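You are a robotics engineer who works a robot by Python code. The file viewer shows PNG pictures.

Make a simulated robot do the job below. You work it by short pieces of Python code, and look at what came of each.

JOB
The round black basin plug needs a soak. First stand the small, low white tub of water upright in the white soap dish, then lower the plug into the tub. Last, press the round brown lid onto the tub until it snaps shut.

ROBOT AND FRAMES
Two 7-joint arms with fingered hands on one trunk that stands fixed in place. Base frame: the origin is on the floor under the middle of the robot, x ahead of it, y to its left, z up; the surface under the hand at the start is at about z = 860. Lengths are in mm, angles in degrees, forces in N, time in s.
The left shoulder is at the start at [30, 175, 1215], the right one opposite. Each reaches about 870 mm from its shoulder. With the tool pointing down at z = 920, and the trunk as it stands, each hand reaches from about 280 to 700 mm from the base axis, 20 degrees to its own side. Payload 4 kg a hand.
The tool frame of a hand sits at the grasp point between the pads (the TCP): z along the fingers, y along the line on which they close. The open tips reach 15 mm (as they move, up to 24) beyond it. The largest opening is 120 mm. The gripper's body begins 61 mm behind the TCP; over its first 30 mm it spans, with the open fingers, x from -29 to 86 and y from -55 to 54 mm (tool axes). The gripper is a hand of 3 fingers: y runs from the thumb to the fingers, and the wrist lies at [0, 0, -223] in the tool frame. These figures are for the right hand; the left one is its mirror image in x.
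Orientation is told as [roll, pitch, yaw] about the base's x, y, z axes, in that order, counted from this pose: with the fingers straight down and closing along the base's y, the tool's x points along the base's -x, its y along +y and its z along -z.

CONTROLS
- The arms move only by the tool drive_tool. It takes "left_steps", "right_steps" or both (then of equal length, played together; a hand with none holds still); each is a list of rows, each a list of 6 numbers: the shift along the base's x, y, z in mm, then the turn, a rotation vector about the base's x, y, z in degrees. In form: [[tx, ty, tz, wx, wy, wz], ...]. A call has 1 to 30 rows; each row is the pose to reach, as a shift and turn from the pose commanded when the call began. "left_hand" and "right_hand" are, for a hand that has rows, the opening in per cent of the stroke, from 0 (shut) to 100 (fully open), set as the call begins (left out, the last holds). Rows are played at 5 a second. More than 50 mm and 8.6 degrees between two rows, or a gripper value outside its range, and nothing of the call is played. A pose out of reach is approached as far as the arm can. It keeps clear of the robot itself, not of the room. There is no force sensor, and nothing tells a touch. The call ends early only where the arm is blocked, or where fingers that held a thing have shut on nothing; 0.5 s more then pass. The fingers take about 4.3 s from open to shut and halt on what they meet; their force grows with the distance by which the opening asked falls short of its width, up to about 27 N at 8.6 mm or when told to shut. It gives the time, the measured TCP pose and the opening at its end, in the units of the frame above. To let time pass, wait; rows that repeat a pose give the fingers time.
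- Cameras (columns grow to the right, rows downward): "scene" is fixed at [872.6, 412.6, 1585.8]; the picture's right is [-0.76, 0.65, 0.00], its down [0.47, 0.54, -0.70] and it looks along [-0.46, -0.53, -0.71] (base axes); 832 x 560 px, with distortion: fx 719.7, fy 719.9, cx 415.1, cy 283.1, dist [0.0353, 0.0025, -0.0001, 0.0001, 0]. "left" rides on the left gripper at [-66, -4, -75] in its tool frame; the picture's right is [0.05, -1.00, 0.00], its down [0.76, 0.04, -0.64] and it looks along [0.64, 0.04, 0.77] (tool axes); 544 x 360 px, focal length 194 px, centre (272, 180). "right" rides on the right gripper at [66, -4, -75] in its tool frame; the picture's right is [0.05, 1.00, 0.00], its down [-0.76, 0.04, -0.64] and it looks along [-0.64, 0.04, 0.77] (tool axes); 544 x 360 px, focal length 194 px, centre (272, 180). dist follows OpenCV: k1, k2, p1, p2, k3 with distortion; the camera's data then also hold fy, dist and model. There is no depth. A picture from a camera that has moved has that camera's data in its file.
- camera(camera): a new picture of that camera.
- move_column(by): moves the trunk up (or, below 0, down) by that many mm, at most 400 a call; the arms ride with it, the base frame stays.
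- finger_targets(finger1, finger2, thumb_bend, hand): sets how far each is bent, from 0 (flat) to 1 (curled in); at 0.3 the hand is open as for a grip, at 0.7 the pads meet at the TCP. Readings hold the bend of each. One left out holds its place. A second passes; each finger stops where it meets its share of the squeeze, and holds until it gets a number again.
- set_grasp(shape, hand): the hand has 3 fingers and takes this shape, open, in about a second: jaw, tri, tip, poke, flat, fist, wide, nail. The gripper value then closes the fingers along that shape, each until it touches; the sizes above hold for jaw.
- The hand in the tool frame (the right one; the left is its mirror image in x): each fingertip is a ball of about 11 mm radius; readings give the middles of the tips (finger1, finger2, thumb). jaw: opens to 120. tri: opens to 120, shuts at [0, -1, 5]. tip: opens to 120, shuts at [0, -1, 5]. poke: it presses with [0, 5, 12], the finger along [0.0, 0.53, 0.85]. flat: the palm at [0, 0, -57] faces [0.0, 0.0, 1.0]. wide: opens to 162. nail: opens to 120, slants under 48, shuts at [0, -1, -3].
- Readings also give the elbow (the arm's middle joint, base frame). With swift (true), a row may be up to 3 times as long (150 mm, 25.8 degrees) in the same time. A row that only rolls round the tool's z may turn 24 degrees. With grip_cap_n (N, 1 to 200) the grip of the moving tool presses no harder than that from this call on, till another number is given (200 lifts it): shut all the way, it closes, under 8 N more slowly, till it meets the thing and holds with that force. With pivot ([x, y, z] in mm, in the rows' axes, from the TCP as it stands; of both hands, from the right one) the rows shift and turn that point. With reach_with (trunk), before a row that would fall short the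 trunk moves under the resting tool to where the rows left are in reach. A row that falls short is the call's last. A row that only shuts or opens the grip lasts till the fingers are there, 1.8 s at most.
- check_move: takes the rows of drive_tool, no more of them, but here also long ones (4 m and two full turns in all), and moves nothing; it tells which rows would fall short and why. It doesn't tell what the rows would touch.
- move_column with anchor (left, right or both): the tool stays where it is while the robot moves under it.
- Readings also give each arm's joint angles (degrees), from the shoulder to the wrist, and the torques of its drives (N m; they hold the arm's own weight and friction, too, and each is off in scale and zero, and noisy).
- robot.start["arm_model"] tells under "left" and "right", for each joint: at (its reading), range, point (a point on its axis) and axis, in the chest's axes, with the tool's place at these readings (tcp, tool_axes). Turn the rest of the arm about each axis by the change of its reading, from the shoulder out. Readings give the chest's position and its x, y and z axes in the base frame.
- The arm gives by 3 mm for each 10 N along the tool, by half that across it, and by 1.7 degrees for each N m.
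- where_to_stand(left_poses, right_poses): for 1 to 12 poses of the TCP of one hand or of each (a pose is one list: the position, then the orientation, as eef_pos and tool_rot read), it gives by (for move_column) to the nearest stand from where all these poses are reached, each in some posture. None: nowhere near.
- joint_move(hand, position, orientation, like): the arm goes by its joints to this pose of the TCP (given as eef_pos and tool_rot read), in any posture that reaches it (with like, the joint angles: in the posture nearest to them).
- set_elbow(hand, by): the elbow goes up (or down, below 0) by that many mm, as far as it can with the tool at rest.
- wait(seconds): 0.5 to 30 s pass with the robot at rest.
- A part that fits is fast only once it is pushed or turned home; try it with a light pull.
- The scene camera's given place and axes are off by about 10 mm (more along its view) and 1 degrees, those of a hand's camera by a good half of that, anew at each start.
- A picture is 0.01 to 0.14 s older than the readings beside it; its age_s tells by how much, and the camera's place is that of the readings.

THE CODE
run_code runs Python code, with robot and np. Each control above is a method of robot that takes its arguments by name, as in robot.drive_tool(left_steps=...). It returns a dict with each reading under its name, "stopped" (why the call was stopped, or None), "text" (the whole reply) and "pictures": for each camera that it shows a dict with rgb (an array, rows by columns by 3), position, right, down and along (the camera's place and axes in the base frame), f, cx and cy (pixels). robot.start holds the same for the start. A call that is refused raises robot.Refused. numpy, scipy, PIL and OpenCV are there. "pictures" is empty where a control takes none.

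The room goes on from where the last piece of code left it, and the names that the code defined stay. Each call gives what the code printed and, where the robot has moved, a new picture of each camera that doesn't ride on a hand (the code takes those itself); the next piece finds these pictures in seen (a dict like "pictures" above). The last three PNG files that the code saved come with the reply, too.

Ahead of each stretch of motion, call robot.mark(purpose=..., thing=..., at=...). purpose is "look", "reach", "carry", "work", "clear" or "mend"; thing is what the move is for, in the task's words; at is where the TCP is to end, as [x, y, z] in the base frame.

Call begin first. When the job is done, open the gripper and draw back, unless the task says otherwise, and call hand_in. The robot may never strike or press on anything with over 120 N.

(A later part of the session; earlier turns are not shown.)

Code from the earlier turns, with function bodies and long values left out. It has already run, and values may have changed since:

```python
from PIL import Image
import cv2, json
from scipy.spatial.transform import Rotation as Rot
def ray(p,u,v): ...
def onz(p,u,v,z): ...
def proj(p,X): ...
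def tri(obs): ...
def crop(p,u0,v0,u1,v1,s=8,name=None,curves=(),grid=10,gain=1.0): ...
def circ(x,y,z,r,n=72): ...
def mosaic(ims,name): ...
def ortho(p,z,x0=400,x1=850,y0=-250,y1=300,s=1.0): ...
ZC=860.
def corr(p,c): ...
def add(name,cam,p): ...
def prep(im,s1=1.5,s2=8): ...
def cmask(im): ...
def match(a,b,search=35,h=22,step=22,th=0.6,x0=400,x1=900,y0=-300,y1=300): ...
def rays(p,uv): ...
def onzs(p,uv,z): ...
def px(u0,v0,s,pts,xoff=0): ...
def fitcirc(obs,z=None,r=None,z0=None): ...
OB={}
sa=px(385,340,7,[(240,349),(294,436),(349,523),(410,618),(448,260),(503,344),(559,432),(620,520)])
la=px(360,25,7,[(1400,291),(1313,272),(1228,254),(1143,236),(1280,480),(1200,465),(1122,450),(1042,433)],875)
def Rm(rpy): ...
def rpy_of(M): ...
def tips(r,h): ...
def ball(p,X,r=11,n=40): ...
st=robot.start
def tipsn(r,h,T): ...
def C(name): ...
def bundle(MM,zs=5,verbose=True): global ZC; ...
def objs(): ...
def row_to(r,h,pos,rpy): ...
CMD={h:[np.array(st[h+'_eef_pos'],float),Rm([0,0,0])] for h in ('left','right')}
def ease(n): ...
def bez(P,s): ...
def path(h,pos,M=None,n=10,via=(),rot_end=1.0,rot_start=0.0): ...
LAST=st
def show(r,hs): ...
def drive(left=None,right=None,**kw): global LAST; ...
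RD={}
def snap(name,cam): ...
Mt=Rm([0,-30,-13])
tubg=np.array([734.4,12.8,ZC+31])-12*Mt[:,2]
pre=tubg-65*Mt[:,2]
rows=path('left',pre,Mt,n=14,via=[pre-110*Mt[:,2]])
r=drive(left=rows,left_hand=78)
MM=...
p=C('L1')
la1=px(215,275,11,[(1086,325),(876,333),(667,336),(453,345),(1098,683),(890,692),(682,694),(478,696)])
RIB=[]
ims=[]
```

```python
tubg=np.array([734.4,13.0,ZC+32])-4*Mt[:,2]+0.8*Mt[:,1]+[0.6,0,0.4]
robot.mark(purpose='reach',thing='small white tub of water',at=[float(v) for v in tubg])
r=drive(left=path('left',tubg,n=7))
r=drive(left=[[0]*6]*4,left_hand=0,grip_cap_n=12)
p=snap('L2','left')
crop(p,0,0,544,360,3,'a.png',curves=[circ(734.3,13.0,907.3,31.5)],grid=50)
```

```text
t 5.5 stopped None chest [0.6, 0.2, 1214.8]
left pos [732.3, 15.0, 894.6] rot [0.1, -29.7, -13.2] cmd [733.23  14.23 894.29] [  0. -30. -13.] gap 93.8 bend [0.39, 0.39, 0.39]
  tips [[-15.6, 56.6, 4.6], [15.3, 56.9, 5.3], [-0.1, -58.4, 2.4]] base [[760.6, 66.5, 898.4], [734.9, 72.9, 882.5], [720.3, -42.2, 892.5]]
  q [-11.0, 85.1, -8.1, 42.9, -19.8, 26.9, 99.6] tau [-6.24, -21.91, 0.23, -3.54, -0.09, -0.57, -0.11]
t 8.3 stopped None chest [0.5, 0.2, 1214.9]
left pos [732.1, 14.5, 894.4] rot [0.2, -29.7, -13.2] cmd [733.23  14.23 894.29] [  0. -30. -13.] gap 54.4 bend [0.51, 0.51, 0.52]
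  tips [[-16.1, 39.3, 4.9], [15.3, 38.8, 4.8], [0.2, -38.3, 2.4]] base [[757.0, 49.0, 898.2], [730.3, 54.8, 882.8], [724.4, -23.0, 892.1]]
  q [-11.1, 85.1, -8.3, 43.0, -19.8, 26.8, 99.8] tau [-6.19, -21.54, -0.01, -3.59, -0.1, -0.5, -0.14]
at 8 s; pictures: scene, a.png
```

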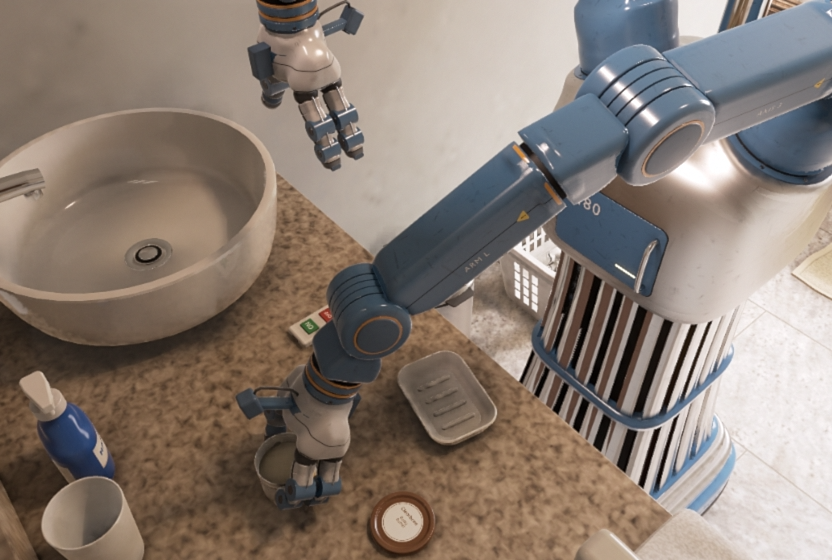

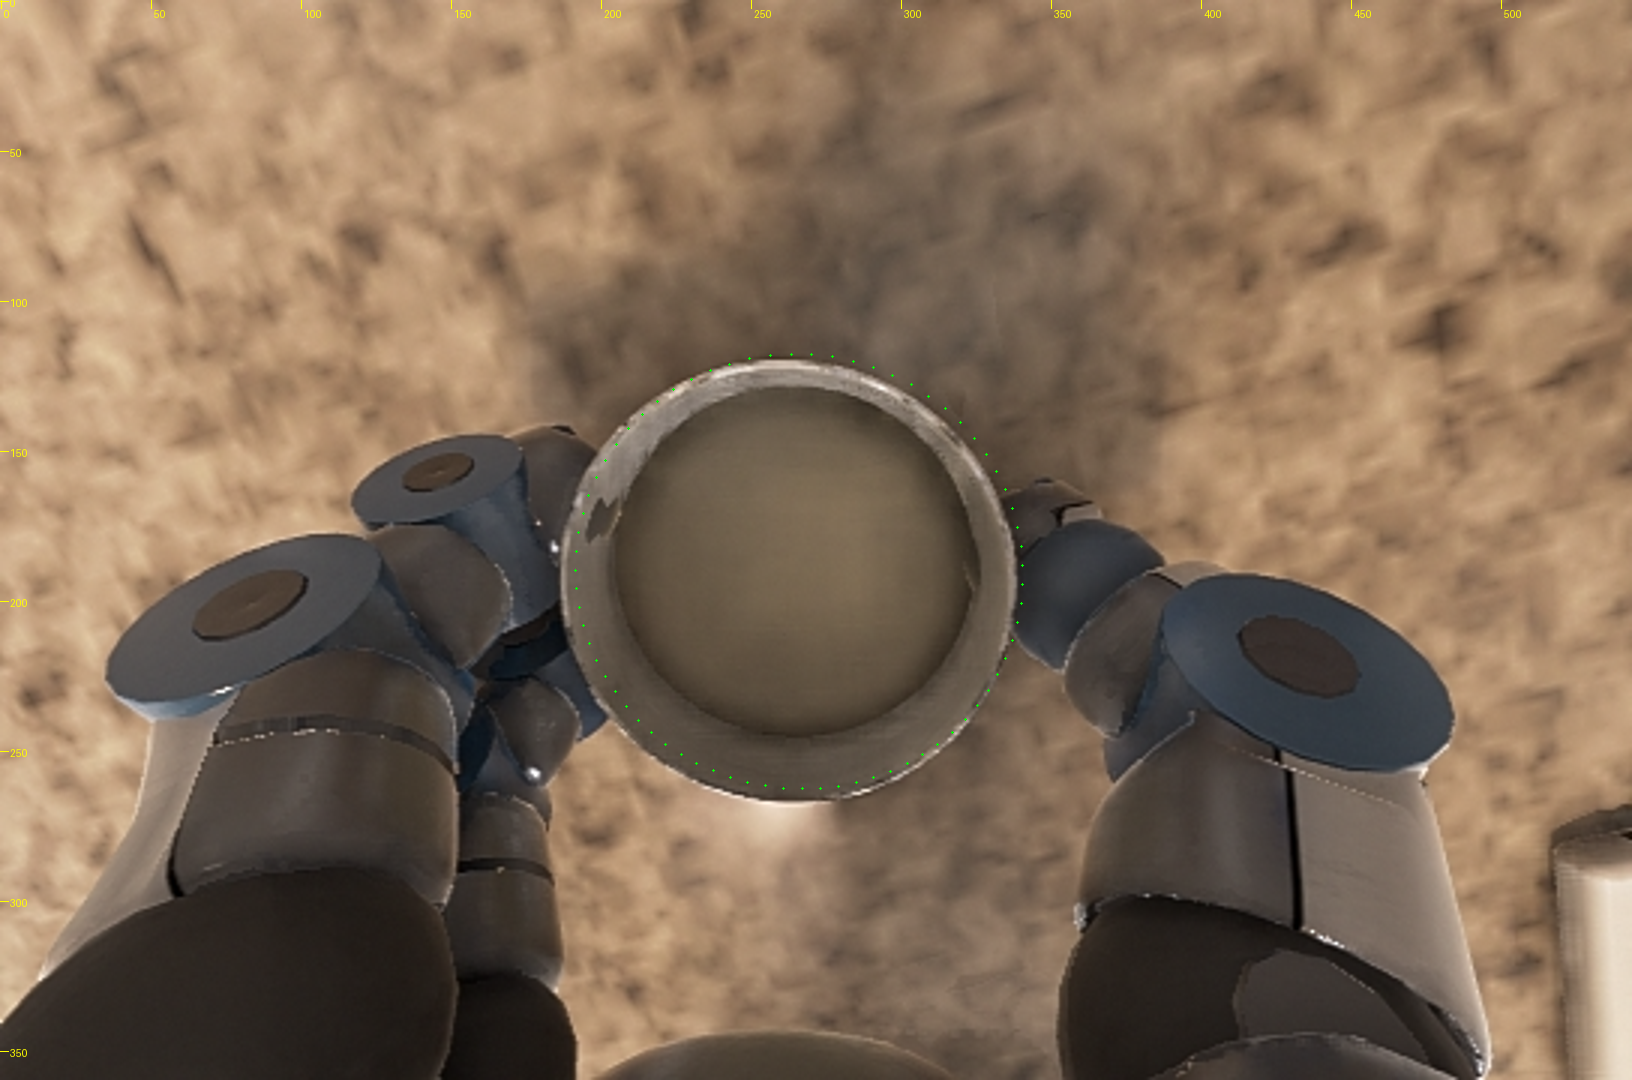

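```python
add('S2','scene',seen['scene'])
from scipy.ndimage import map_coordinates, gaussian_filter
def edges(name,c,w=3.0,sign=-1,n=72,mode='grad',sig=0.6,ang=None,chan=None):
    # radial edge search round the circle c=(x,y,z,r); sign=-1: darker outward
    p=C(name);a=p['rgb'].astype(float)
    g=gaussian_filter(a.mean(2) if chan is None else chan(a),sig)
    out=[];ds=np.linspace(-w,w,61)
    for t in (np.linspace(0,360,n,endpoint=False) if ang is None else ang):
        t=np.radians(t)
        X=np.stack([c[0]+(c[3]+ds)*np.cos(t),c[1]+(c[3]+ds)*np.sin(t),c[2]+0*ds],1);uv=proj(p,X)
        v=map_coordinates(g,[uv[:,1],uv[:,0]],order=3)
        k=np.argmax(sign*np.gradient(v)) if mode=='grad' else np.argmax(v)
        if 0<k<60: out.append(uv[k])
    return np.array(out)
rimL=px(0,0,3,[(790,359),(900,388),(975,455),(1017,570),(1000,670),(940,748),(860,792),(780,801),(680,777),(600,708),(561,580),(585,475),(650,403),(720,368)])
watL=px(0,0,3,[(790,386),(890,412),(955,480),(980,565),(950,660),(880,720),(790,737),(700,710),(635,645),(613,560),(635,470),(700,408)])
rimS=edges('S2',(733.5,14,907.3,31.5),mode='max',ang=np.arange(-110,40,10))
print(fitcirc([('L2',rimL)],r=32.2),fitcirc([('L2',watL)],r=30.14),fitcirc([('S2',rimS)],r=31.5,z=907.3))
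cs=C('S2')
mosaic([crop(C(n),240,420,330,520,8,curves=[circ(734.3,13,907.3,31.5,36),circ(734.3,13,ZC+1,31.3,36)],gain=1.4) for n in('S1','S2')],'a.png')
```

```text
(array([733.44,  14.89, 907.76,  32.2 ]), np.float64(0.15)) (array([733.52,  14.77, 893.05,  30.14]), np.float64(0.22)) (array([734.15,  14.85, 907.3 ,  31.5 ]), np.float64(0.3))
at 8 s; pictures: a.png
```

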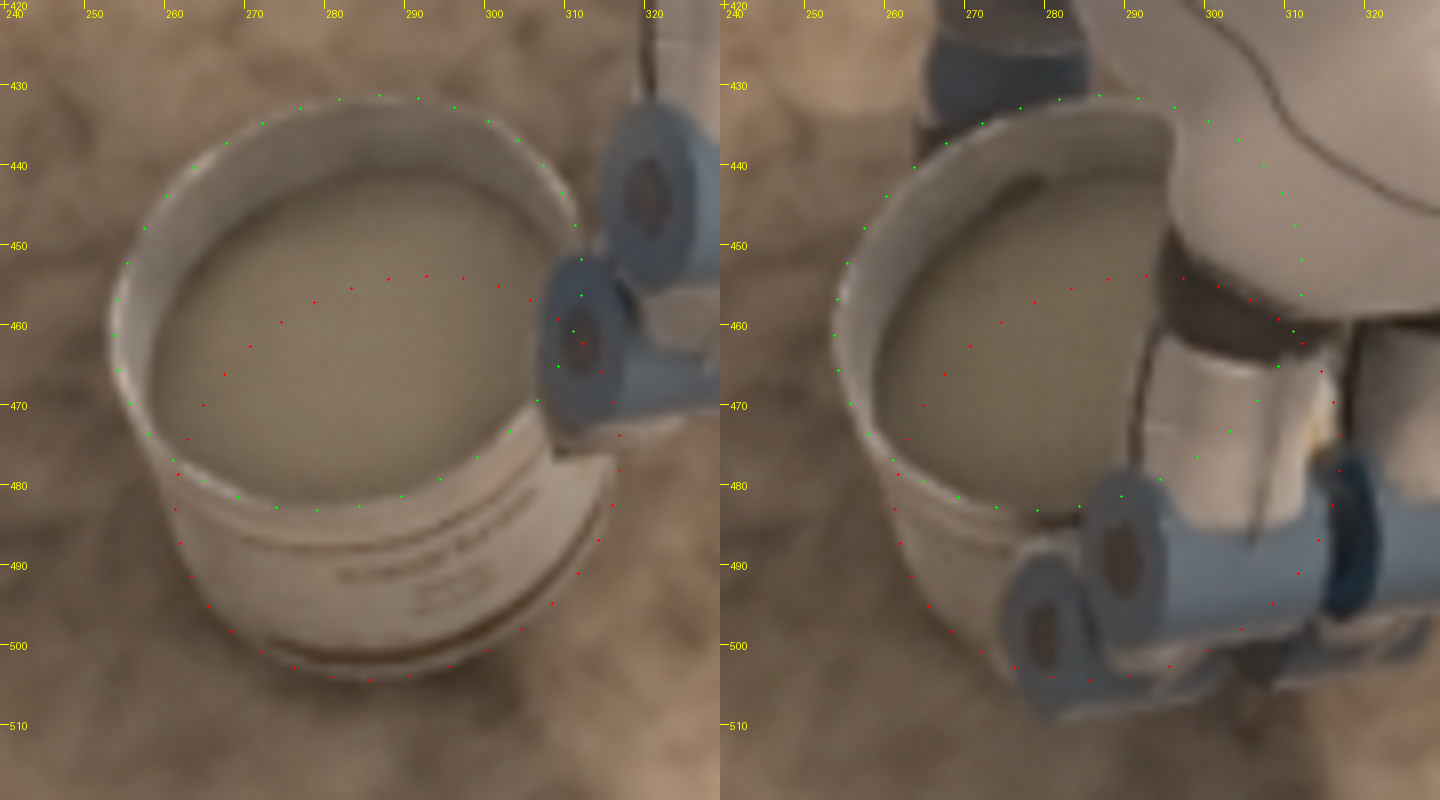

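```python
p0=CMD['left'][0].copy()
tubput=p0+[533.3-733.7,52.9-14.8,6.0]
robot.mark(purpose='carry',thing='small white tub of water',at=[float(v) for v in tubput])
rows=path('left',tubput+[0,0,24],n=19,via=[p0+[0,0,70],tubput+[0,0,70]])
print(np.array(rows)[:,:3].round(0).tolist());print(robot.check_move(left_steps=rows)['text'])
r=drive(left=rows)
p=snap('L3','left')
crop(p,0,0,544,360,3,'a.png',curves=[circ(533.3,52.9,907.5+30,32.2)],grid=50)
```

```text
[[-0.0, 0.0, 2.0], [-1.0, 0.0, 6.0], [-3.0, 1.0, 14.0], [-9.0, 2.0, 23.0], [-18.0, 3.0, 33.0], [-31.0, 6.0, 41.0], [-47.0, 9.0, 47.0], [-65.0, 12.0, 53.0], [-84.0, 16.0, 57.0], [-103.0, 20.0, 59.0], [-123.0, 23.0, 60.0], [-141.0, 27.0, 59.0], [-158.0, 30.0, 57.0], [-173.0, 33.0, 53.0], [-185.0, 35.0, 49.0], [-194.0, 37.0, 43.0], [-199.0, 38.0, 36.0], [-200.0, 38.0, 32.0], [-200.0, 38.0, 30.0]]
every row is in reach
left fingertips at the last pose, as now bent (base frame): [[557.0, 87.0, 928.0], [531.0, 93.0, 913.0], [525.0, 15.0, 922.0]]
t 12.5 stopped None chest [0.5, 0.1, 1215.3]
left pos [533.4, 51.8, 924.8] rot [0.1, -29.8, -13.2] cmd [532.83  52.33 924.29] [  0. -30. -13.] gap 54.4 bend [0.51, 0.51, 0.52]
  tips [[-14.6, 37.8, 5.1], [15.3, 38.8, 4.8], [0.2, -38.3, 2.4]] base [[556.8, 85.1, 927.7], [531.6, 92.1, 913.1], [525.7, 14.3, 922.6]]
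  q [-33.8, 60.3, -30.6, 112.1, -21.0, -13.5, 116.1] tau [-4.66, -16.26, -1.9, -1.82, 0.14, -0.59, -0.12]
at 13 s; pictures: scene, a.png
```

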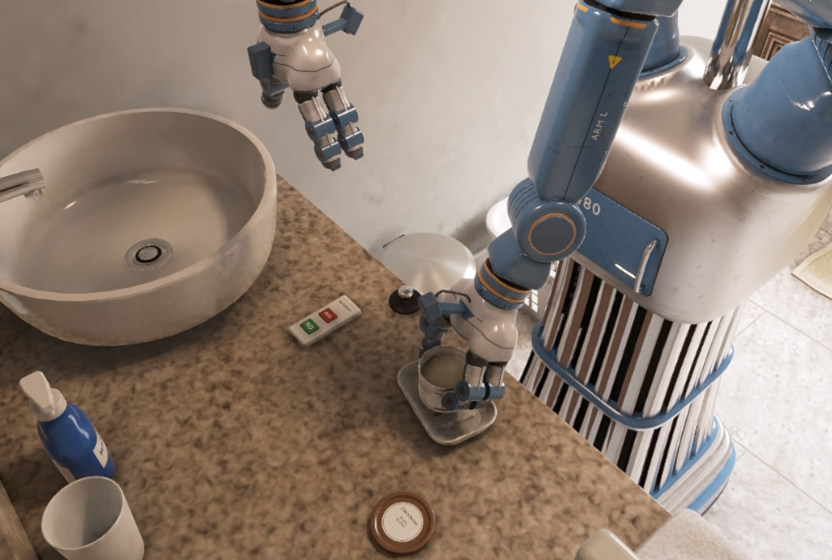

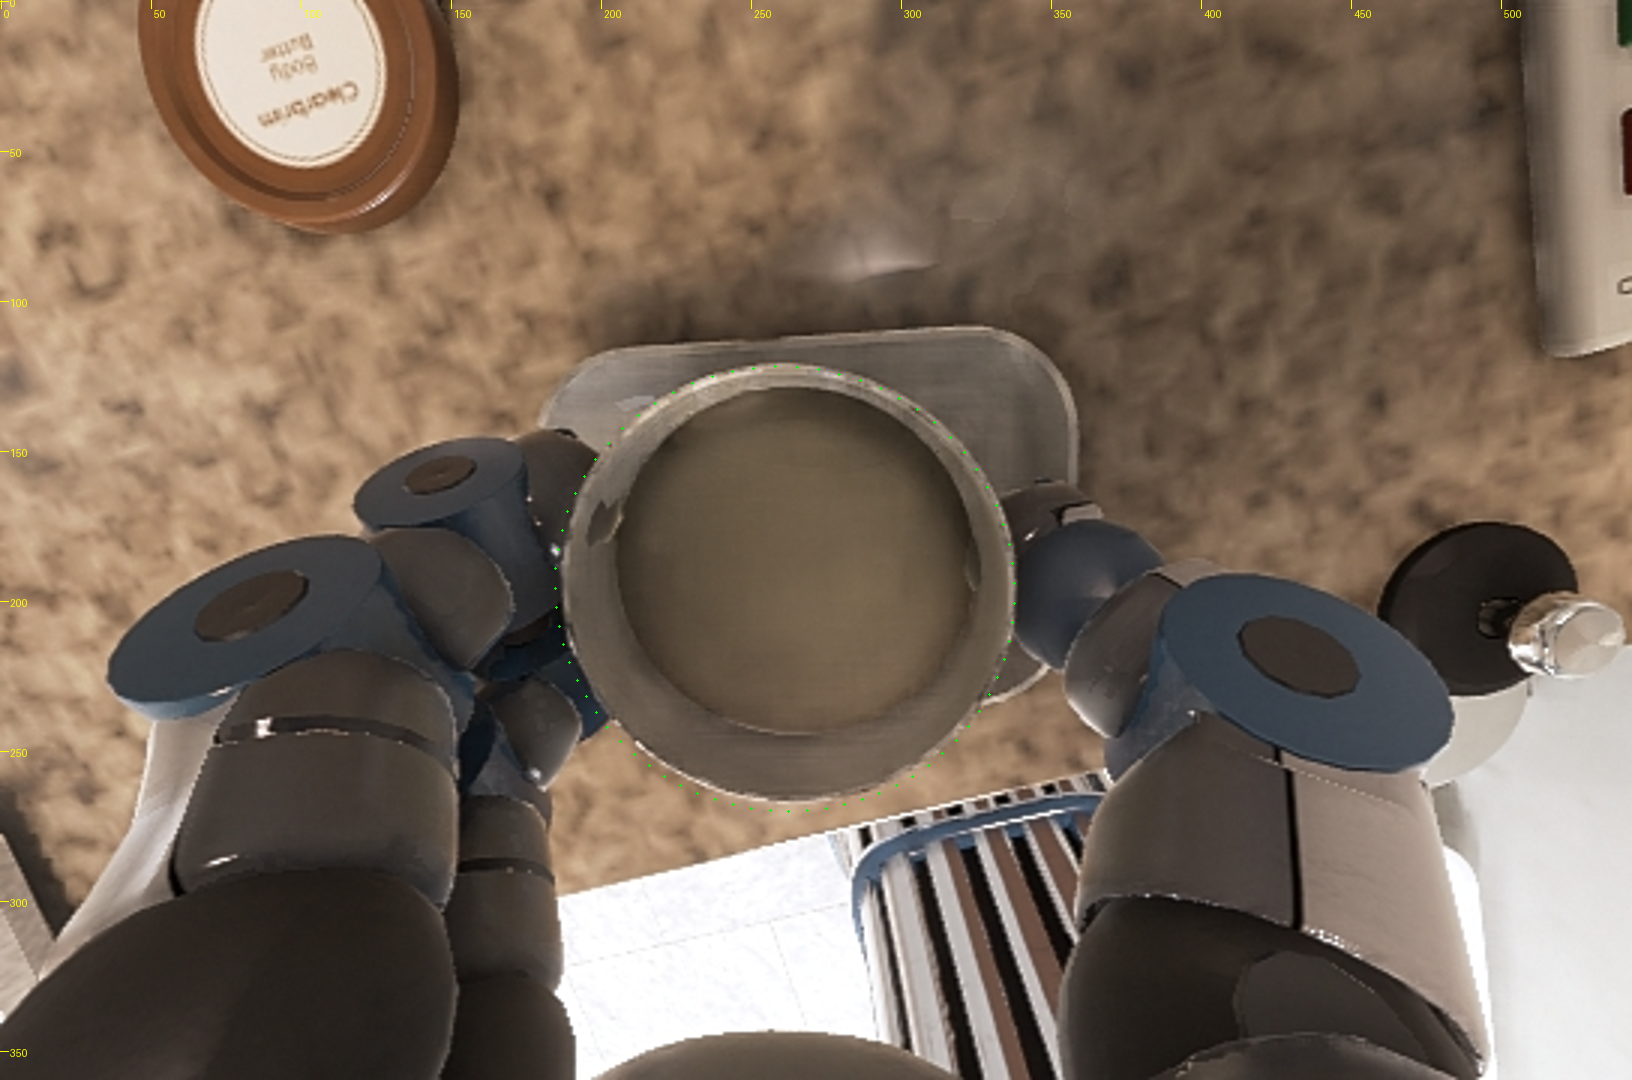

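```python
add('S3','scene',seen['scene'])
rimL=px(0,0,3,[(780,363),(900,394),(975,460),(1015,580),(998,672),(938,749),(860,792),(790,802),(680,777),(602,708),(563,580),(586,478),(650,406),(720,371)])
print(fitcirc([('L3',rimL)],r=32.2))
tubput=tubput+[-0.8,0.6,0]
r=drive(left=path('left',tubput,n=7))
p=snap('L4','left')
crop(p,0,0,544,360,3,'a.png',curves=[circ(533.3,52.9,907.5+6,32.2)],grid=50)
mosaic([crop(C(n),175,105,355,280,4) for n in ('L3','L4')],'b.png')
```

```text
(array([533.81,  52.43, 936.35,  32.2 ]), np.float64(0.13))
t 14.2 stopped None chest [0.0, 0.2, 1215.3]
left pos [532.6, 52.6, 902.9] rot [0.1, -30.0, -13.2] cmd [532.03  52.93 900.29] [  0. -30. -13.] gap 54.4 bend [0.52, 0.51, 0.52]
  tips [[-15.8, 38.0, 4.9], [15.3, 38.8, 4.8], [0.2, -38.3, 2.4]] base [[557.0, 85.9, 906.6], [530.9, 92.9, 891.2], [524.9, 15.1, 900.7]]
  q [-32.9, 63.7, -30.6, 111.0, -19.6, -16.0, 115.6] tau [-3.4, -14.11, -1.67, 0.14, -0.04, 0.02, -0.14]
at 14 s; pictures: scene, a.png, b.png
```

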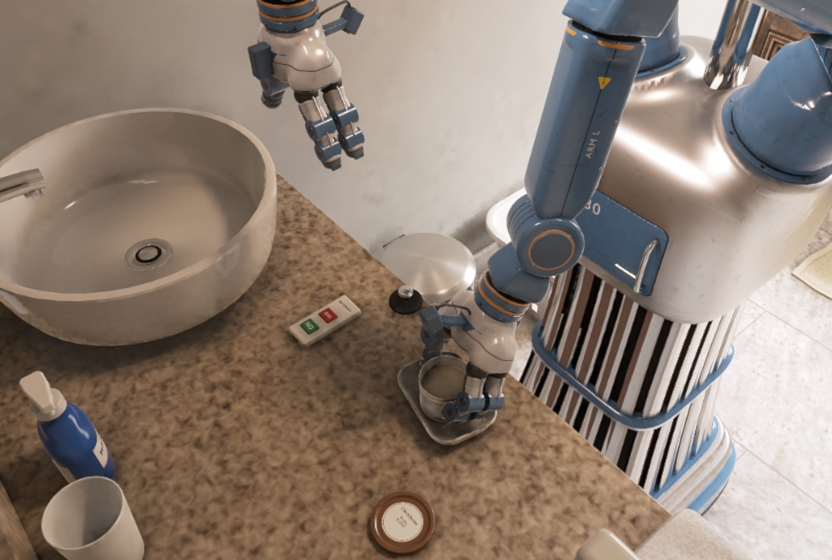

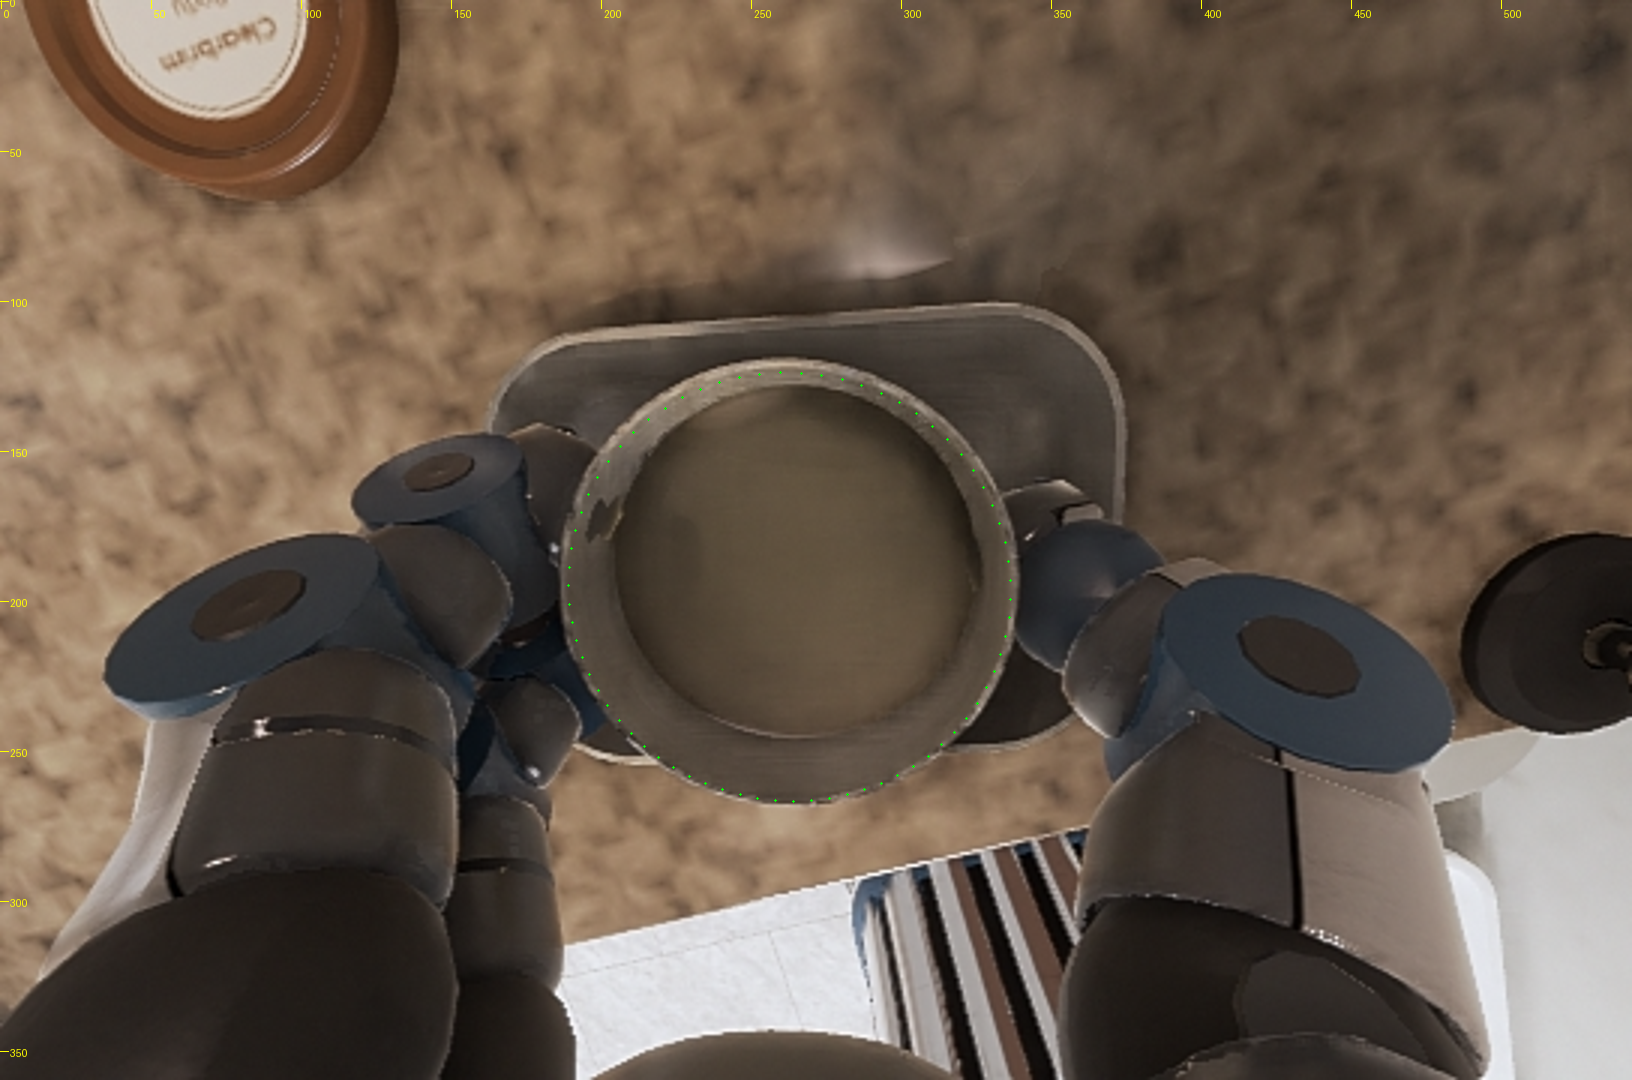

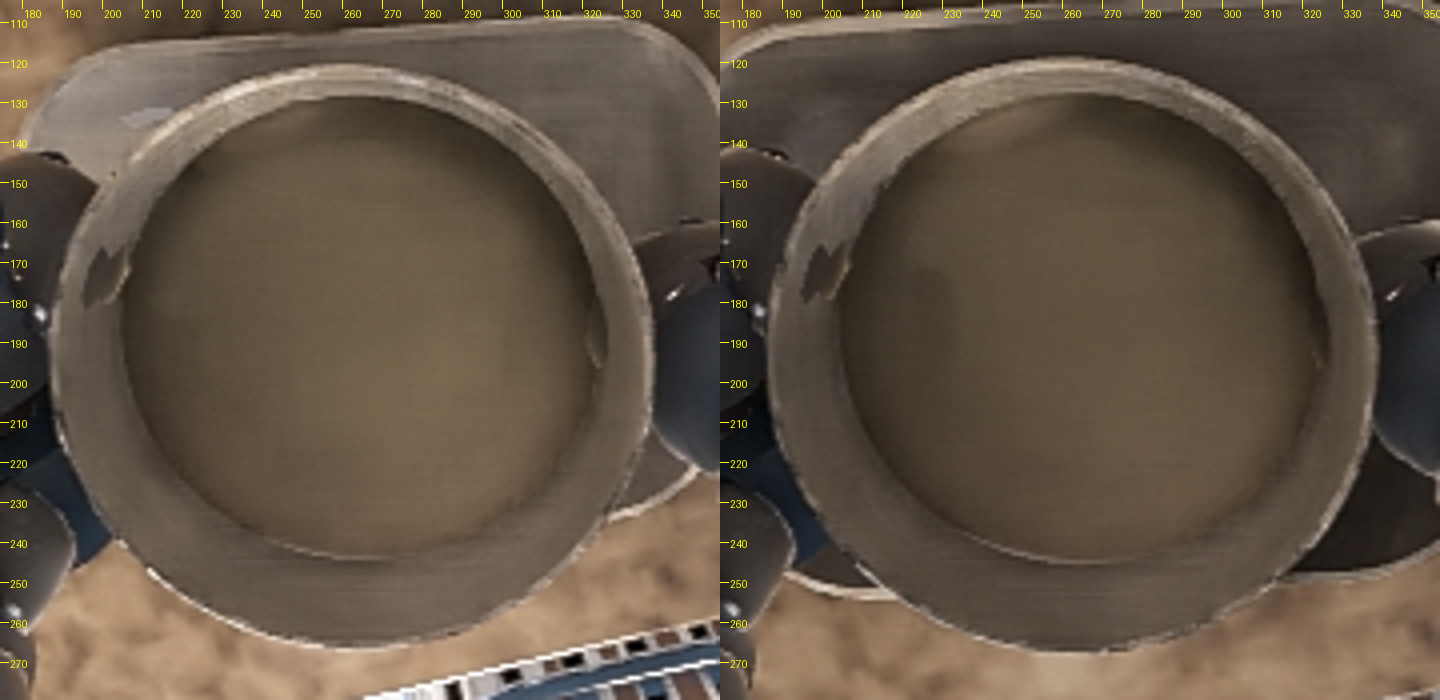

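```python
add('S4','scene',seen['scene'])
for a,b in [('S0','L2'),('S0','L3'),('S0','L4')]:
    m=match(a,b,search=8,h=16,step=20);print(a,b,len(m),np.median([x[6] for x in m],0));MM+=m
bundle(MM);objs()
mosaic([crop(C('L3'),450,165,544,240,9,gain=1.8),crop(C('L4'),475,168,544,250,9,gain=1.8)],'a.png')
mosaic([crop(C('L3'),35,0,165,90,7,gain=1.4),crop(C('L4'),0,0,140,90,6,gain=1.4)],'b.png')
def totool(name,X,h='left'):
    r=RD[name];return (np.array(X)-r[h+'_eef_pos'])@Rm(r[h+'_tool_rot'])
def ontoolx(name,u,v,x,h='left'):
    r=RD[name];p=C(name);M=Rm(r[h+'_tool_rot']);o=totool(name,p['position'],h);d=rays(p,[u,v])[0]@M
    return o+d*(x-o[0])/d[0]
RD['L0']=st;RD['R0']=st
for n,pts in [('L0',[(89.7,165.2),(63,207.8),(434,218.7)]),('L1',[(108.3,163),(55.3,211.5),(460.5,228)]),('L2',[(145.5,156.8),(83,201.3),(432.8,218.3)])]:
    print(n,RD[n]['left_fingertips'],[ontoolx(n,u,v,x) for (u,v),x in zip(pts,(-26.5,-27.5,-14))])
```

```text
S0 L2 31 [-0.95  0.21  0.  ]
S0 L3 34 [-0.31 -0.76  0.  ]
S0 L4 28 [ 0.65 -1.06  0.  ]
scene [  5.07  -3.83 -18.65  -0.61  -1.34  -0.07] [0.99 0.51 1.11 0.02 0.07 0.07]
left [ 3.35 -4.21  5.66 -0.39 -0.14  0.18] [0.33 0.28 0.43 0.08 0.07 0.09]
right [-0.51 -2.65 -8.51 -0.16 -0.29 -0.04] [0.41 0.34 0.52 0.12 0.13 0.12]
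ZC 859.1316906141682 0.5779414774978435
{'L0': array([ 0.6 , -0.02, -0.  , -0.01,  0.08,  0.03]), 'R0': array([ 0.32,  0.33, -0.05, -0.04,  0.01,  0.04]), 'L1': array([-0.08,  0.24, -0.27, -0.07, -0.01,  0.04]), 'L2': array([ 0.33, -0.5 ,  0.18,  0.08, -0.02,  0.06]), 'L3': array([-0.19, -0.19,  0.1 ,  0.03, -0.04, -0.02]), 'L4': array([-0.24,  0.62,  0.3 , -0.07,  0.01, -0.11])}
S0 L0 124 med 0.06
S0 R0 344 med 0.09
L0 R0 77 med 0.09
S0 L1 89 med 0.08
R0 L1 74 med 0.11
S0 L2 31 med 0.17
S0 L3 34 med 0.08
S0 L4 28 med 0.13
[array([-0.29,  0.26,  0.11,  0.39,  0.47]), array([-0.09,  0.01, -0.34, -0.06, -0.3 ]), array([-0.26,  0.18,  0.09, -0.02]), array([-0.17,  0.12, -0.29, -0.25]), array([-0.05, -0.16, -0.13,  0.76]), array([ 0.13, -0.08,  0.11,  0.29])]
tubrim (array([734.06,  13.  , 907.89,  31.45]), np.float64(0.18))
tubbase (array([734.32,  12.54, 860.13,  31.23]), np.float64(0.2))
lidbot (array([668.34, 135.09, 859.13,  34.87]), np.float64(0.11))
lidtop (array([670.08, 136.85, 866.13,  34.81]), np.float64(0.34))
plug (array([ 462.5 , -111.21,  861.57,   24.17]), np.float64(0.68))
knob (array([ 462.69, -110.82,  881.24,   11.32]), np.float64(0.58))
ribs [533.98  53.53 867.93]
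L0 [[-15.4, 70.4, 4.8], [15.1, 71.6, 4.8], [-0.2, -71.9, 3.4]] [array([-26.5 ,  65.53,  -7.11]), array([-27.5 ,  55.78, -30.21]), array([-14.  , -55.84, -28.88])]
L1 [[-15.6, 56.6, 4.6], [15.3, 56.9, 5.3], [-0.1, -58.4, 2.4]] [array([-26.5 ,  58.55,  -5.56]), array([-27.5 ,  56.71, -31.1 ]), array([-14.  , -62.45, -32.15])]
L2 [[-16.1, 39.3, 4.9], [15.3, 38.8, 4.8], [0.2, -38.3, 2.4]] [array([-26.5 ,  45.41,  -2.72]), array([-27.5 ,  51.36, -27.73]), array([-14.  , -56.09, -28.47])]
at 14 s; pictures: a.png, b.png
```

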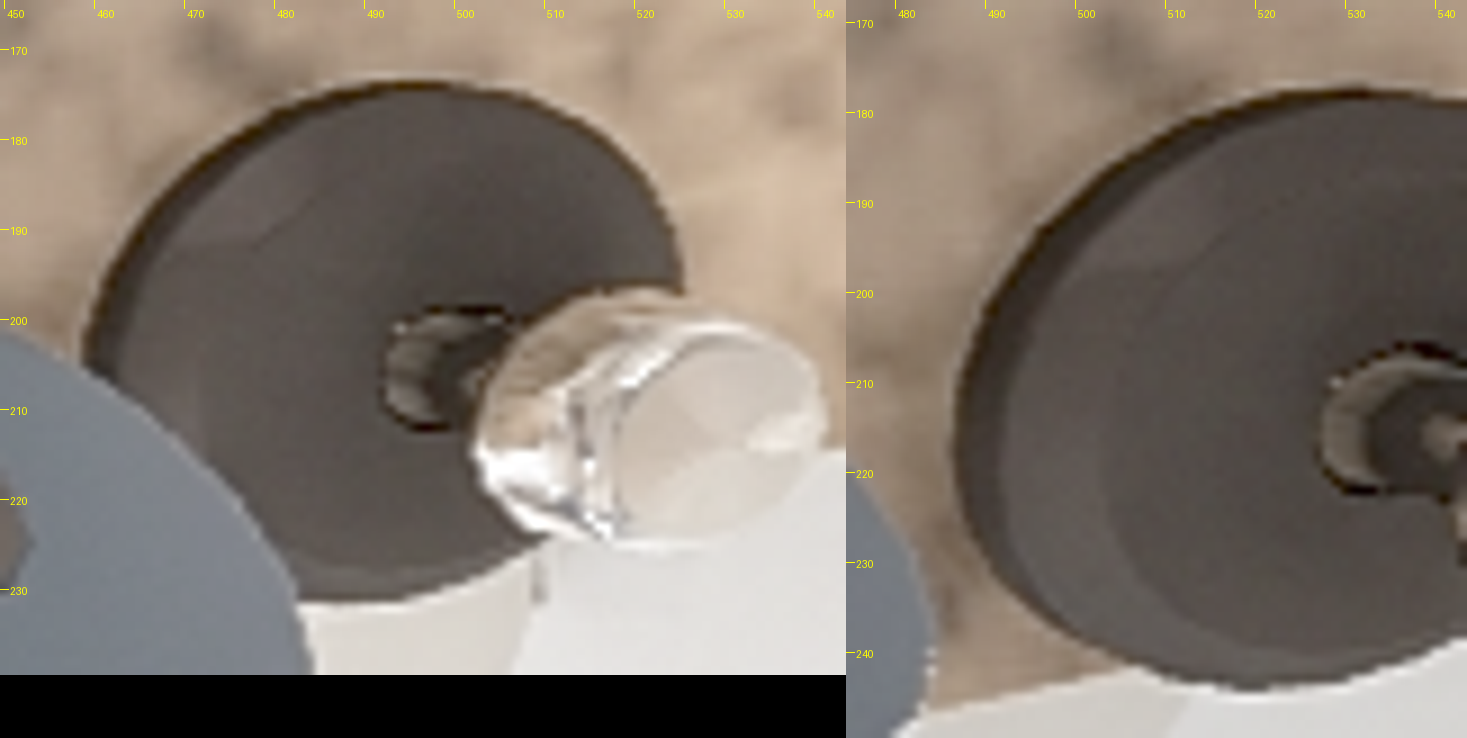

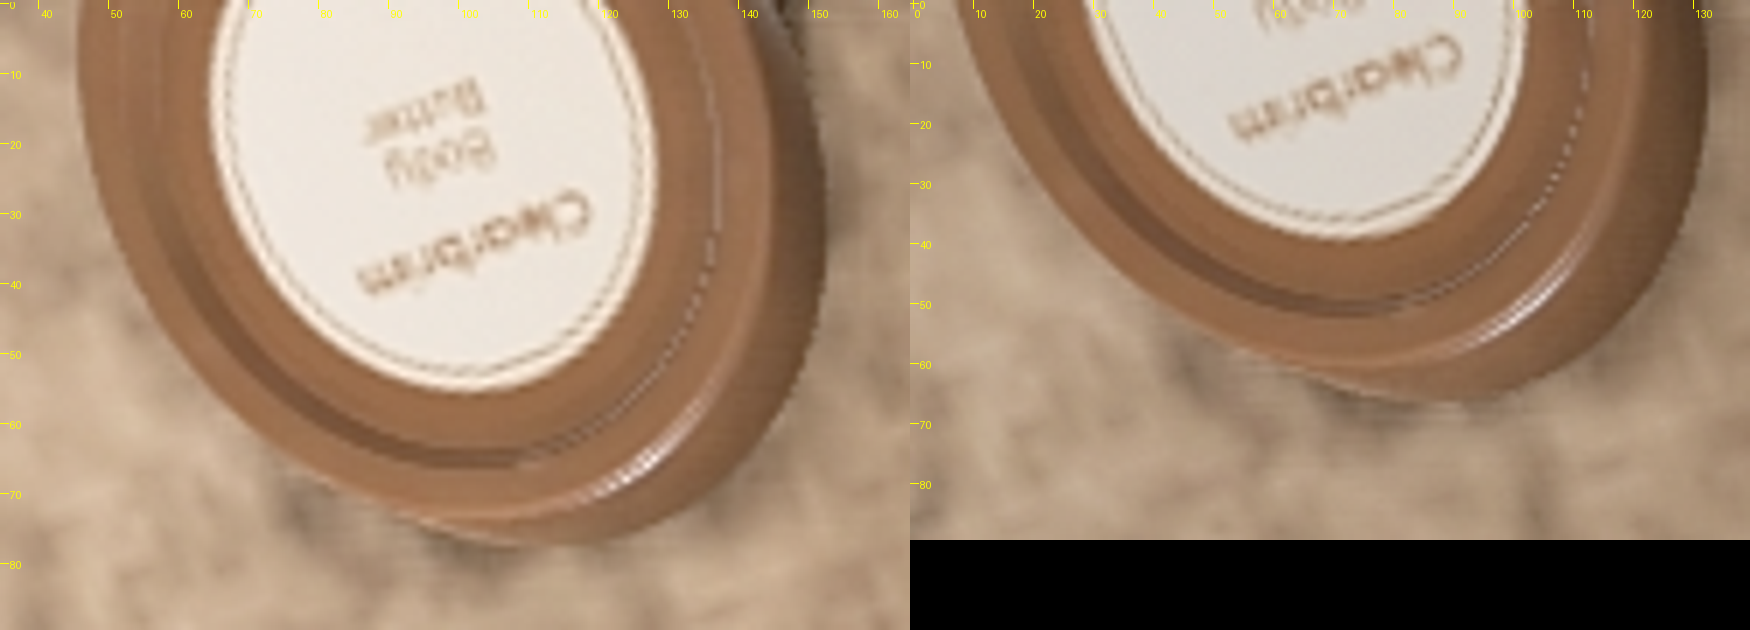

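```python
pb=[('L3',px(450,165,9,[(82,345),(100,270),(160,185),(240,122),(330,88)])),('L4',px(475,168,9,[(955,430),(972,330),(1030,238),(1120,158),(1230,105),(970,530)],846)),('S0',px(380,275,12,[(490,400),(410,458),(310,475),(210,455),(135,395)]))]
pt=[('L3',px(450,165,9,[(118,370),(135,290),(200,190),(290,125),(520,98),(610,150),(665,220),(683,280),(340,603),(440,590),(520,555)])),('L4',px(475,168,9,[(1002,470),(1015,370),(1075,265),(1170,175),(1280,122),(1140,668),(1260,690),(1380,672),(1450,643)],846)),('S0',px(380,275,12,[(130,240),(200,175),(420,175),(490,235)])),('R0',px(312,0,12,[(1680,140),(1697,220),(1675,350),(1610,450)],1200))]
print('plug bottom',fitcirc(pb,z=ZC),'top',fitcirc(pt))
kl=[('L3',px(450,165,9,[(475,450),(485,385),(540,325),(620,290),(495,505)])),('S0',px(380,275,12,[(375,260),(310,282),(240,260)])),('R0',px(312,0,12,[(1465,380),(1443,310),(1475,210)],1200))]
ku=[('L3',px(450,165,9,[(740,322),(800,355),(827,420),(790,500),(700,545)])),('S0',px(380,275,12,[(240,150),(310,122),(380,150)])),('R0',px(312,0,12,[(1620,195),(1637,260),(1610,360)],1200))]
print('knob low',fitcirc(kl),'up',fitcirc(ku))
print('stem',fitcirc([('L3',px(450,165,9,[(385,385),(400,335),(450,312),(405,422),(440,430)])),('L4',px(475,168,9,[(1320,430),(1340,380),(1400,348),(1335,480)],846))],z=ZC+5))
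OB['lidbot']=[OB['lidbot'][0],('L3',px(35,0,7,[(820,140),(826,230),(812,320),(770,420),(700,495),(620,538),(560,547)])),('L4',px(0,0,6,[(1707,80),(1695,180),(1650,275),(1570,365),(1470,400)],910))]
OB['lidtop']=OB['lidtop'][:2]+[('L3',px(35,0,7,[(78,50),(90,170),(140,295),(220,405),(320,480),(772,180),(760,290),(720,390),(640,465),(540,510),(470,518)])),('L4',px(0,0,6,[(965,20),(1010,130),(1090,240),(1190,320)],910))]
OB['lidlabel']=OB['lidlabel'][:2]+[('L3',px(35,0,7,[(220,10),(208,100),(230,210),(300,315),(390,378),(470,393),(570,360),(635,280),(657,170),(635,70),(600,10)]))]
print('lid',fitcirc(OB['lidbot'],z=ZC),fitcirc(OB['lidtop']),fitcirc(OB['lidlabel']))
pc=fitcirc(pt)[0]
cv=[circ(pc[0],pc[1],ZC+16,10.5,30),circ(pc[0],pc[1],ZC+26,10,30),circ(pc[0],pc[1],pc[2],pc[3],40)]
mosaic([crop(C('L3'),450,165,544,240,8,gain=1.8,curves=cv),crop(C('S0'),380,275,430,325,10,curves=cv),crop(C('L0'),460,88,510,138,10,curves=cv)],'a.png')
```

```text
plug bottom (array([ 462.25, -111.84,  859.13,   23.45]), np.float64(0.38)) top (array([ 462.51, -111.46,  863.44,   23.5 ]), np.float64(0.28))
knob low (array([ 462.51, -110.78,  879.44,   10.52]), np.float64(0.28)) up (array([ 462.81, -110.26,  884.79,    9.57]), np.float64(0.25))
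stem (array([ 460.29, -115.27,  864.13,    5.64]), np.float64(0.22))
lid (array([-292027.03, -142776.82,     859.13,  325697.92]), np.float64(19.91)) (array([670.46, 137.32, 867.53,  34.73]), np.float64(0.33)) (array([670.24, 137.53, 866.91,  22.54]), np.float64(0.2))
at 14 s; pictures: a.png
```

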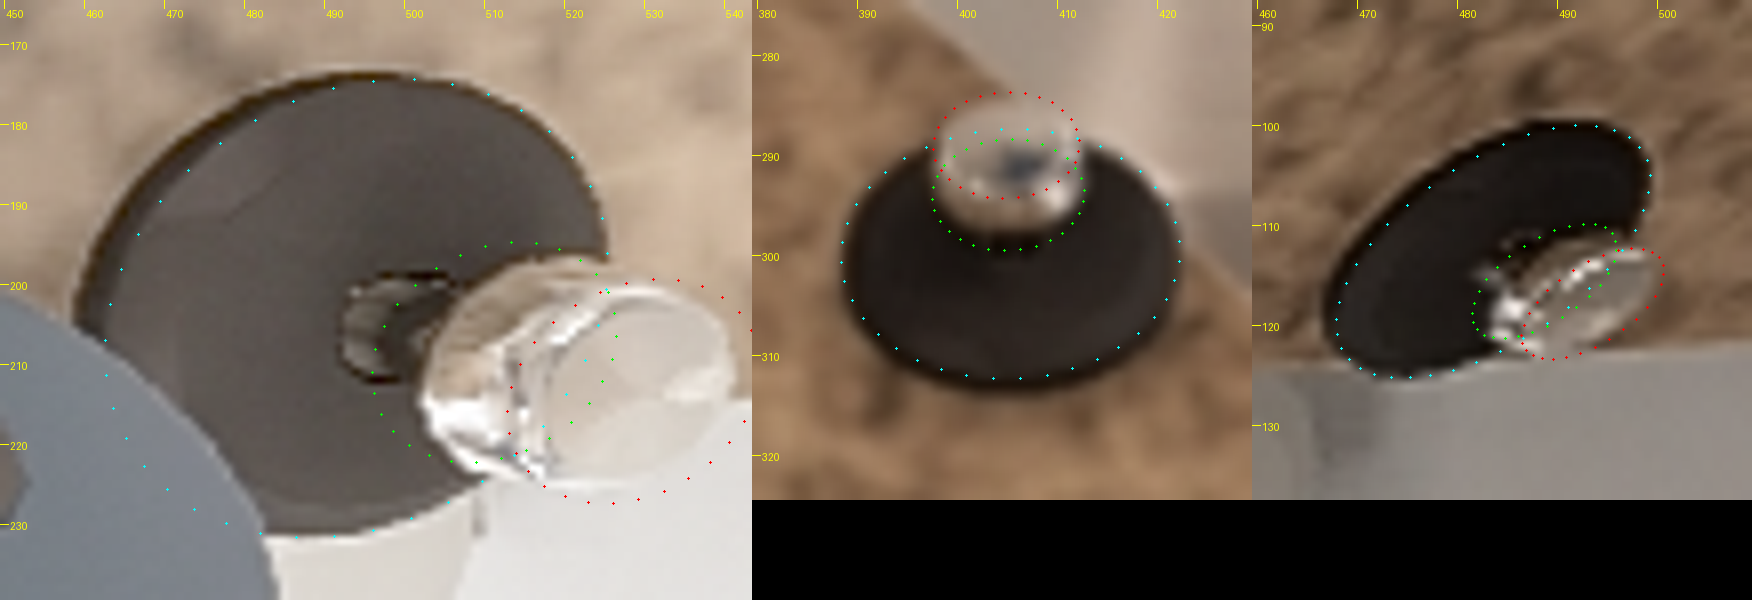

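```python
park=np.array([640,225,1000.]);Ml=Rm([0,-5,-4])
robot.mark(purpose='clear',thing='small white tub of water',at=[float(v) for v in park])
r=drive(left=[[0,0,1.5,0,0,0],[0,0,2.3,0,0,0],[0,0,2.6,0,0,0]],left_hand=62)
p0=CMD['left'][0].copy()
Mp=Rm([0,0,40])
plugxy=np.array([462.5,-111.2])
plugg=np.r_[plugxy,ZC+23.5+5]-3*Mp[:,1]
prep_=plugg+[0,0,55]
lrows=path('left',park,Ml,n=14,via=[p0+[-8,2,90],p0+[0,20,120]],rot_start=0.25)
rrows=path('right',prep_,Mp,n=13,via=[CMD['right'][0]+[-30,0,-60],prep_+[0,0,70]])
lrows2=lrows+[lrows[-1]]*4; rrows2=[[0.]*6]*5+rrows
print(np.array(lrows).round(0).tolist())
c=robot.check_move(left_steps=lrows2,right_steps=rrows2);print(c['text'])
p=snap('L5','left')
crop(p,0,0,544,360,2,'a.png',curves=[circ(533.3,52.9,916.3,32.2)],grid=50)
```

```text
t 15.2 stopped None chest [0.5, 0.3, 1215.2]
left pos [532.6, 53.0, 902.6] rot [0.1, -29.8, -13.2] cmd [532.03  52.93 902.89] [  0. -30. -13.] gap 69.6 bend [0.47, 0.46, 0.47]
  tips [[-15.2, 44.9, 4.7], [14.9, 46.0, 4.7], [-0.6, -47.4, 4.2]] base [[557.9, 93.2, 906.1], [532.8, 100.2, 891.2], [524.4, 6.3, 899.2]]
  q [-32.8, 63.6, -30.5, 111.0, -19.6, -15.7, 115.6] tau [-4.6, -15.2, -1.69, -1.1, -0.01, -0.4, -0.09]
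[[-0.0, 0.0, 3.0, 0.0, 0.0, 0.0], [-1.0, 0.0, 14.0, 0.0, 0.0, 0.0], [-2.0, 2.0, 30.0, 0.0, 0.0, 0.0], [-2.0, 5.0, 52.0, 0.0, 0.0, 0.0], [2.0, 15.0, 76.0, 0.0, 1.0, 0.0], [13.0, 34.0, 94.0, 1.0, 5.0, 2.0], [29.0, 59.0, 102.0, 1.0, 8.0, 3.0], [46.0, 84.0, 104.0, 2.0, 12.0, 4.0], [63.0, 108.0, 104.0, 2.0, 15.0, 6.0], [78.0, 130.0, 102.0, 3.0, 19.0, 7.0], [91.0, 148.0, 100.0, 3.0, 21.0, 8.0], [100.0, 161.0, 99.0, 3.0, 23.0, 8.0], [106.0, 169.0, 98.0, 4.0, 24.0, 9.0], [108.0, 172.0, 97.0, 4.0, 25.0, 9.0]]
every row is in reach
left fingertips at the last pose, as now bent (base frame): [[658.0, 269.0, 997.0], [628.0, 272.0, 994.0], [636.0, 178.0, 996.0]]
right fingertips at the last pose, as now bent (base frame): [[407.0, -69.0, 938.0], [430.0, -50.0, 938.0], [510.0, -168.0, 940.0]]
at 15 s; pictures: scene, a.png
```

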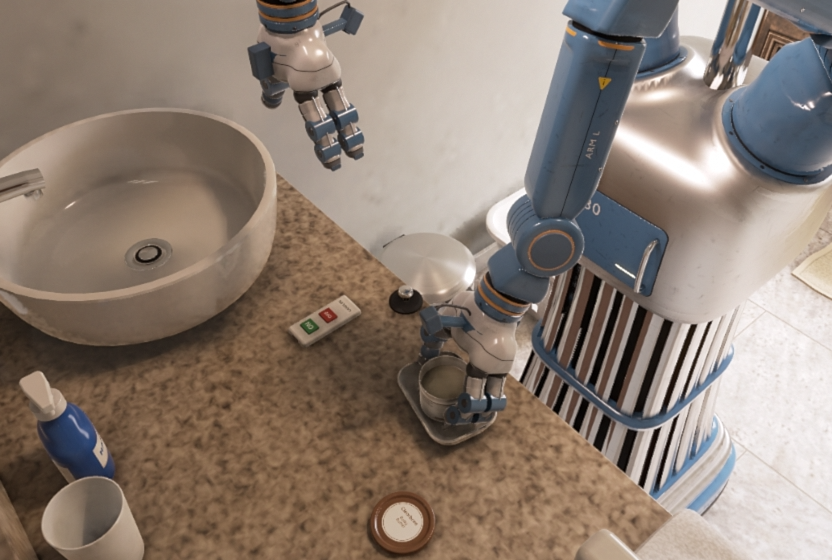

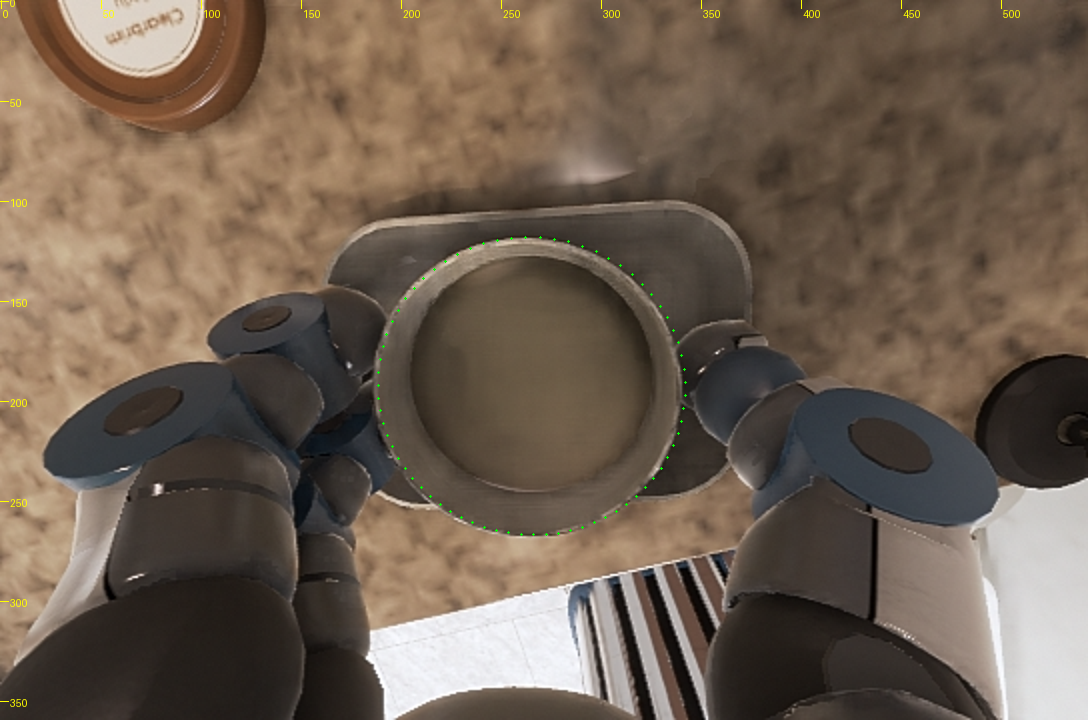

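```python
robot.mark(purpose='reach',thing='round black basin plug',at=[float(v) for v in plugg])
r=drive(left=lrows2,right=rrows2,left_hand=72,right_hand=28)
p=snap('R1','right');q=snap('L6','left')
cv=[circ(*plugxy,ZC+4.3,23.5,40),circ(*plugxy,ZC+25,10,24),circ(533,53.3,916.3,32.2)]
crop(p,0,0,544,360,3,'a.png',curves=cv,grid=50)
crop(q,0,0,544,360,3,'b.png',curves=cv,grid=50)
```

```text
t 19.3 stopped None chest [0.5, 0.3, 1214.5]
left pos [639.4, 223.7, 1000.7] rot [-0.2, -4.9, -4.1] cmd [ 640.  225. 1000.] [ 0. -5. -4.] gap 87.4 bend [0.41, 0.41, 0.41]
  tips [[-14.1, 54.3, 4.6], [15.0, 54.0, 5.8], [0.6, -55.1, 3.6]] base [[657.7, 276.8, 997.1], [628.9, 278.6, 993.5], [635.2, 168.8, 997.3]]
  q [2.0, 59.2, -5.0, 59.4, -17.7, 56.2, 89.9] tau [-5.89, -19.47, 1.28, -3.32, -0.07, -0.02, -0.1]
right pos [464.4, -113.5, 943.0] rot [0.0, 0.2, 39.7] cmd [ 464.43 -113.5   942.63] [ 0.  0. 40.] gap 33.5 bend [0.59, 0.59, 0.59]
  tips [[14.6, 26.6, 4.6], [-15.4, 27.6, 3.7], [0.1, -28.2, 3.4]] base [[436.2, -102.4, 938.5], [458.6, -82.4, 939.2], [482.3, -135.3, 939.6]]
  q [3.3, 48.9, 11.3, 106.4, -50.1, 38.5, -82.0] tau [-7.49, -14.05, 3.69, -4.27, -0.34, -0.28, 0.07]
at 19 s; pictures: scene, a.png, b.png
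```

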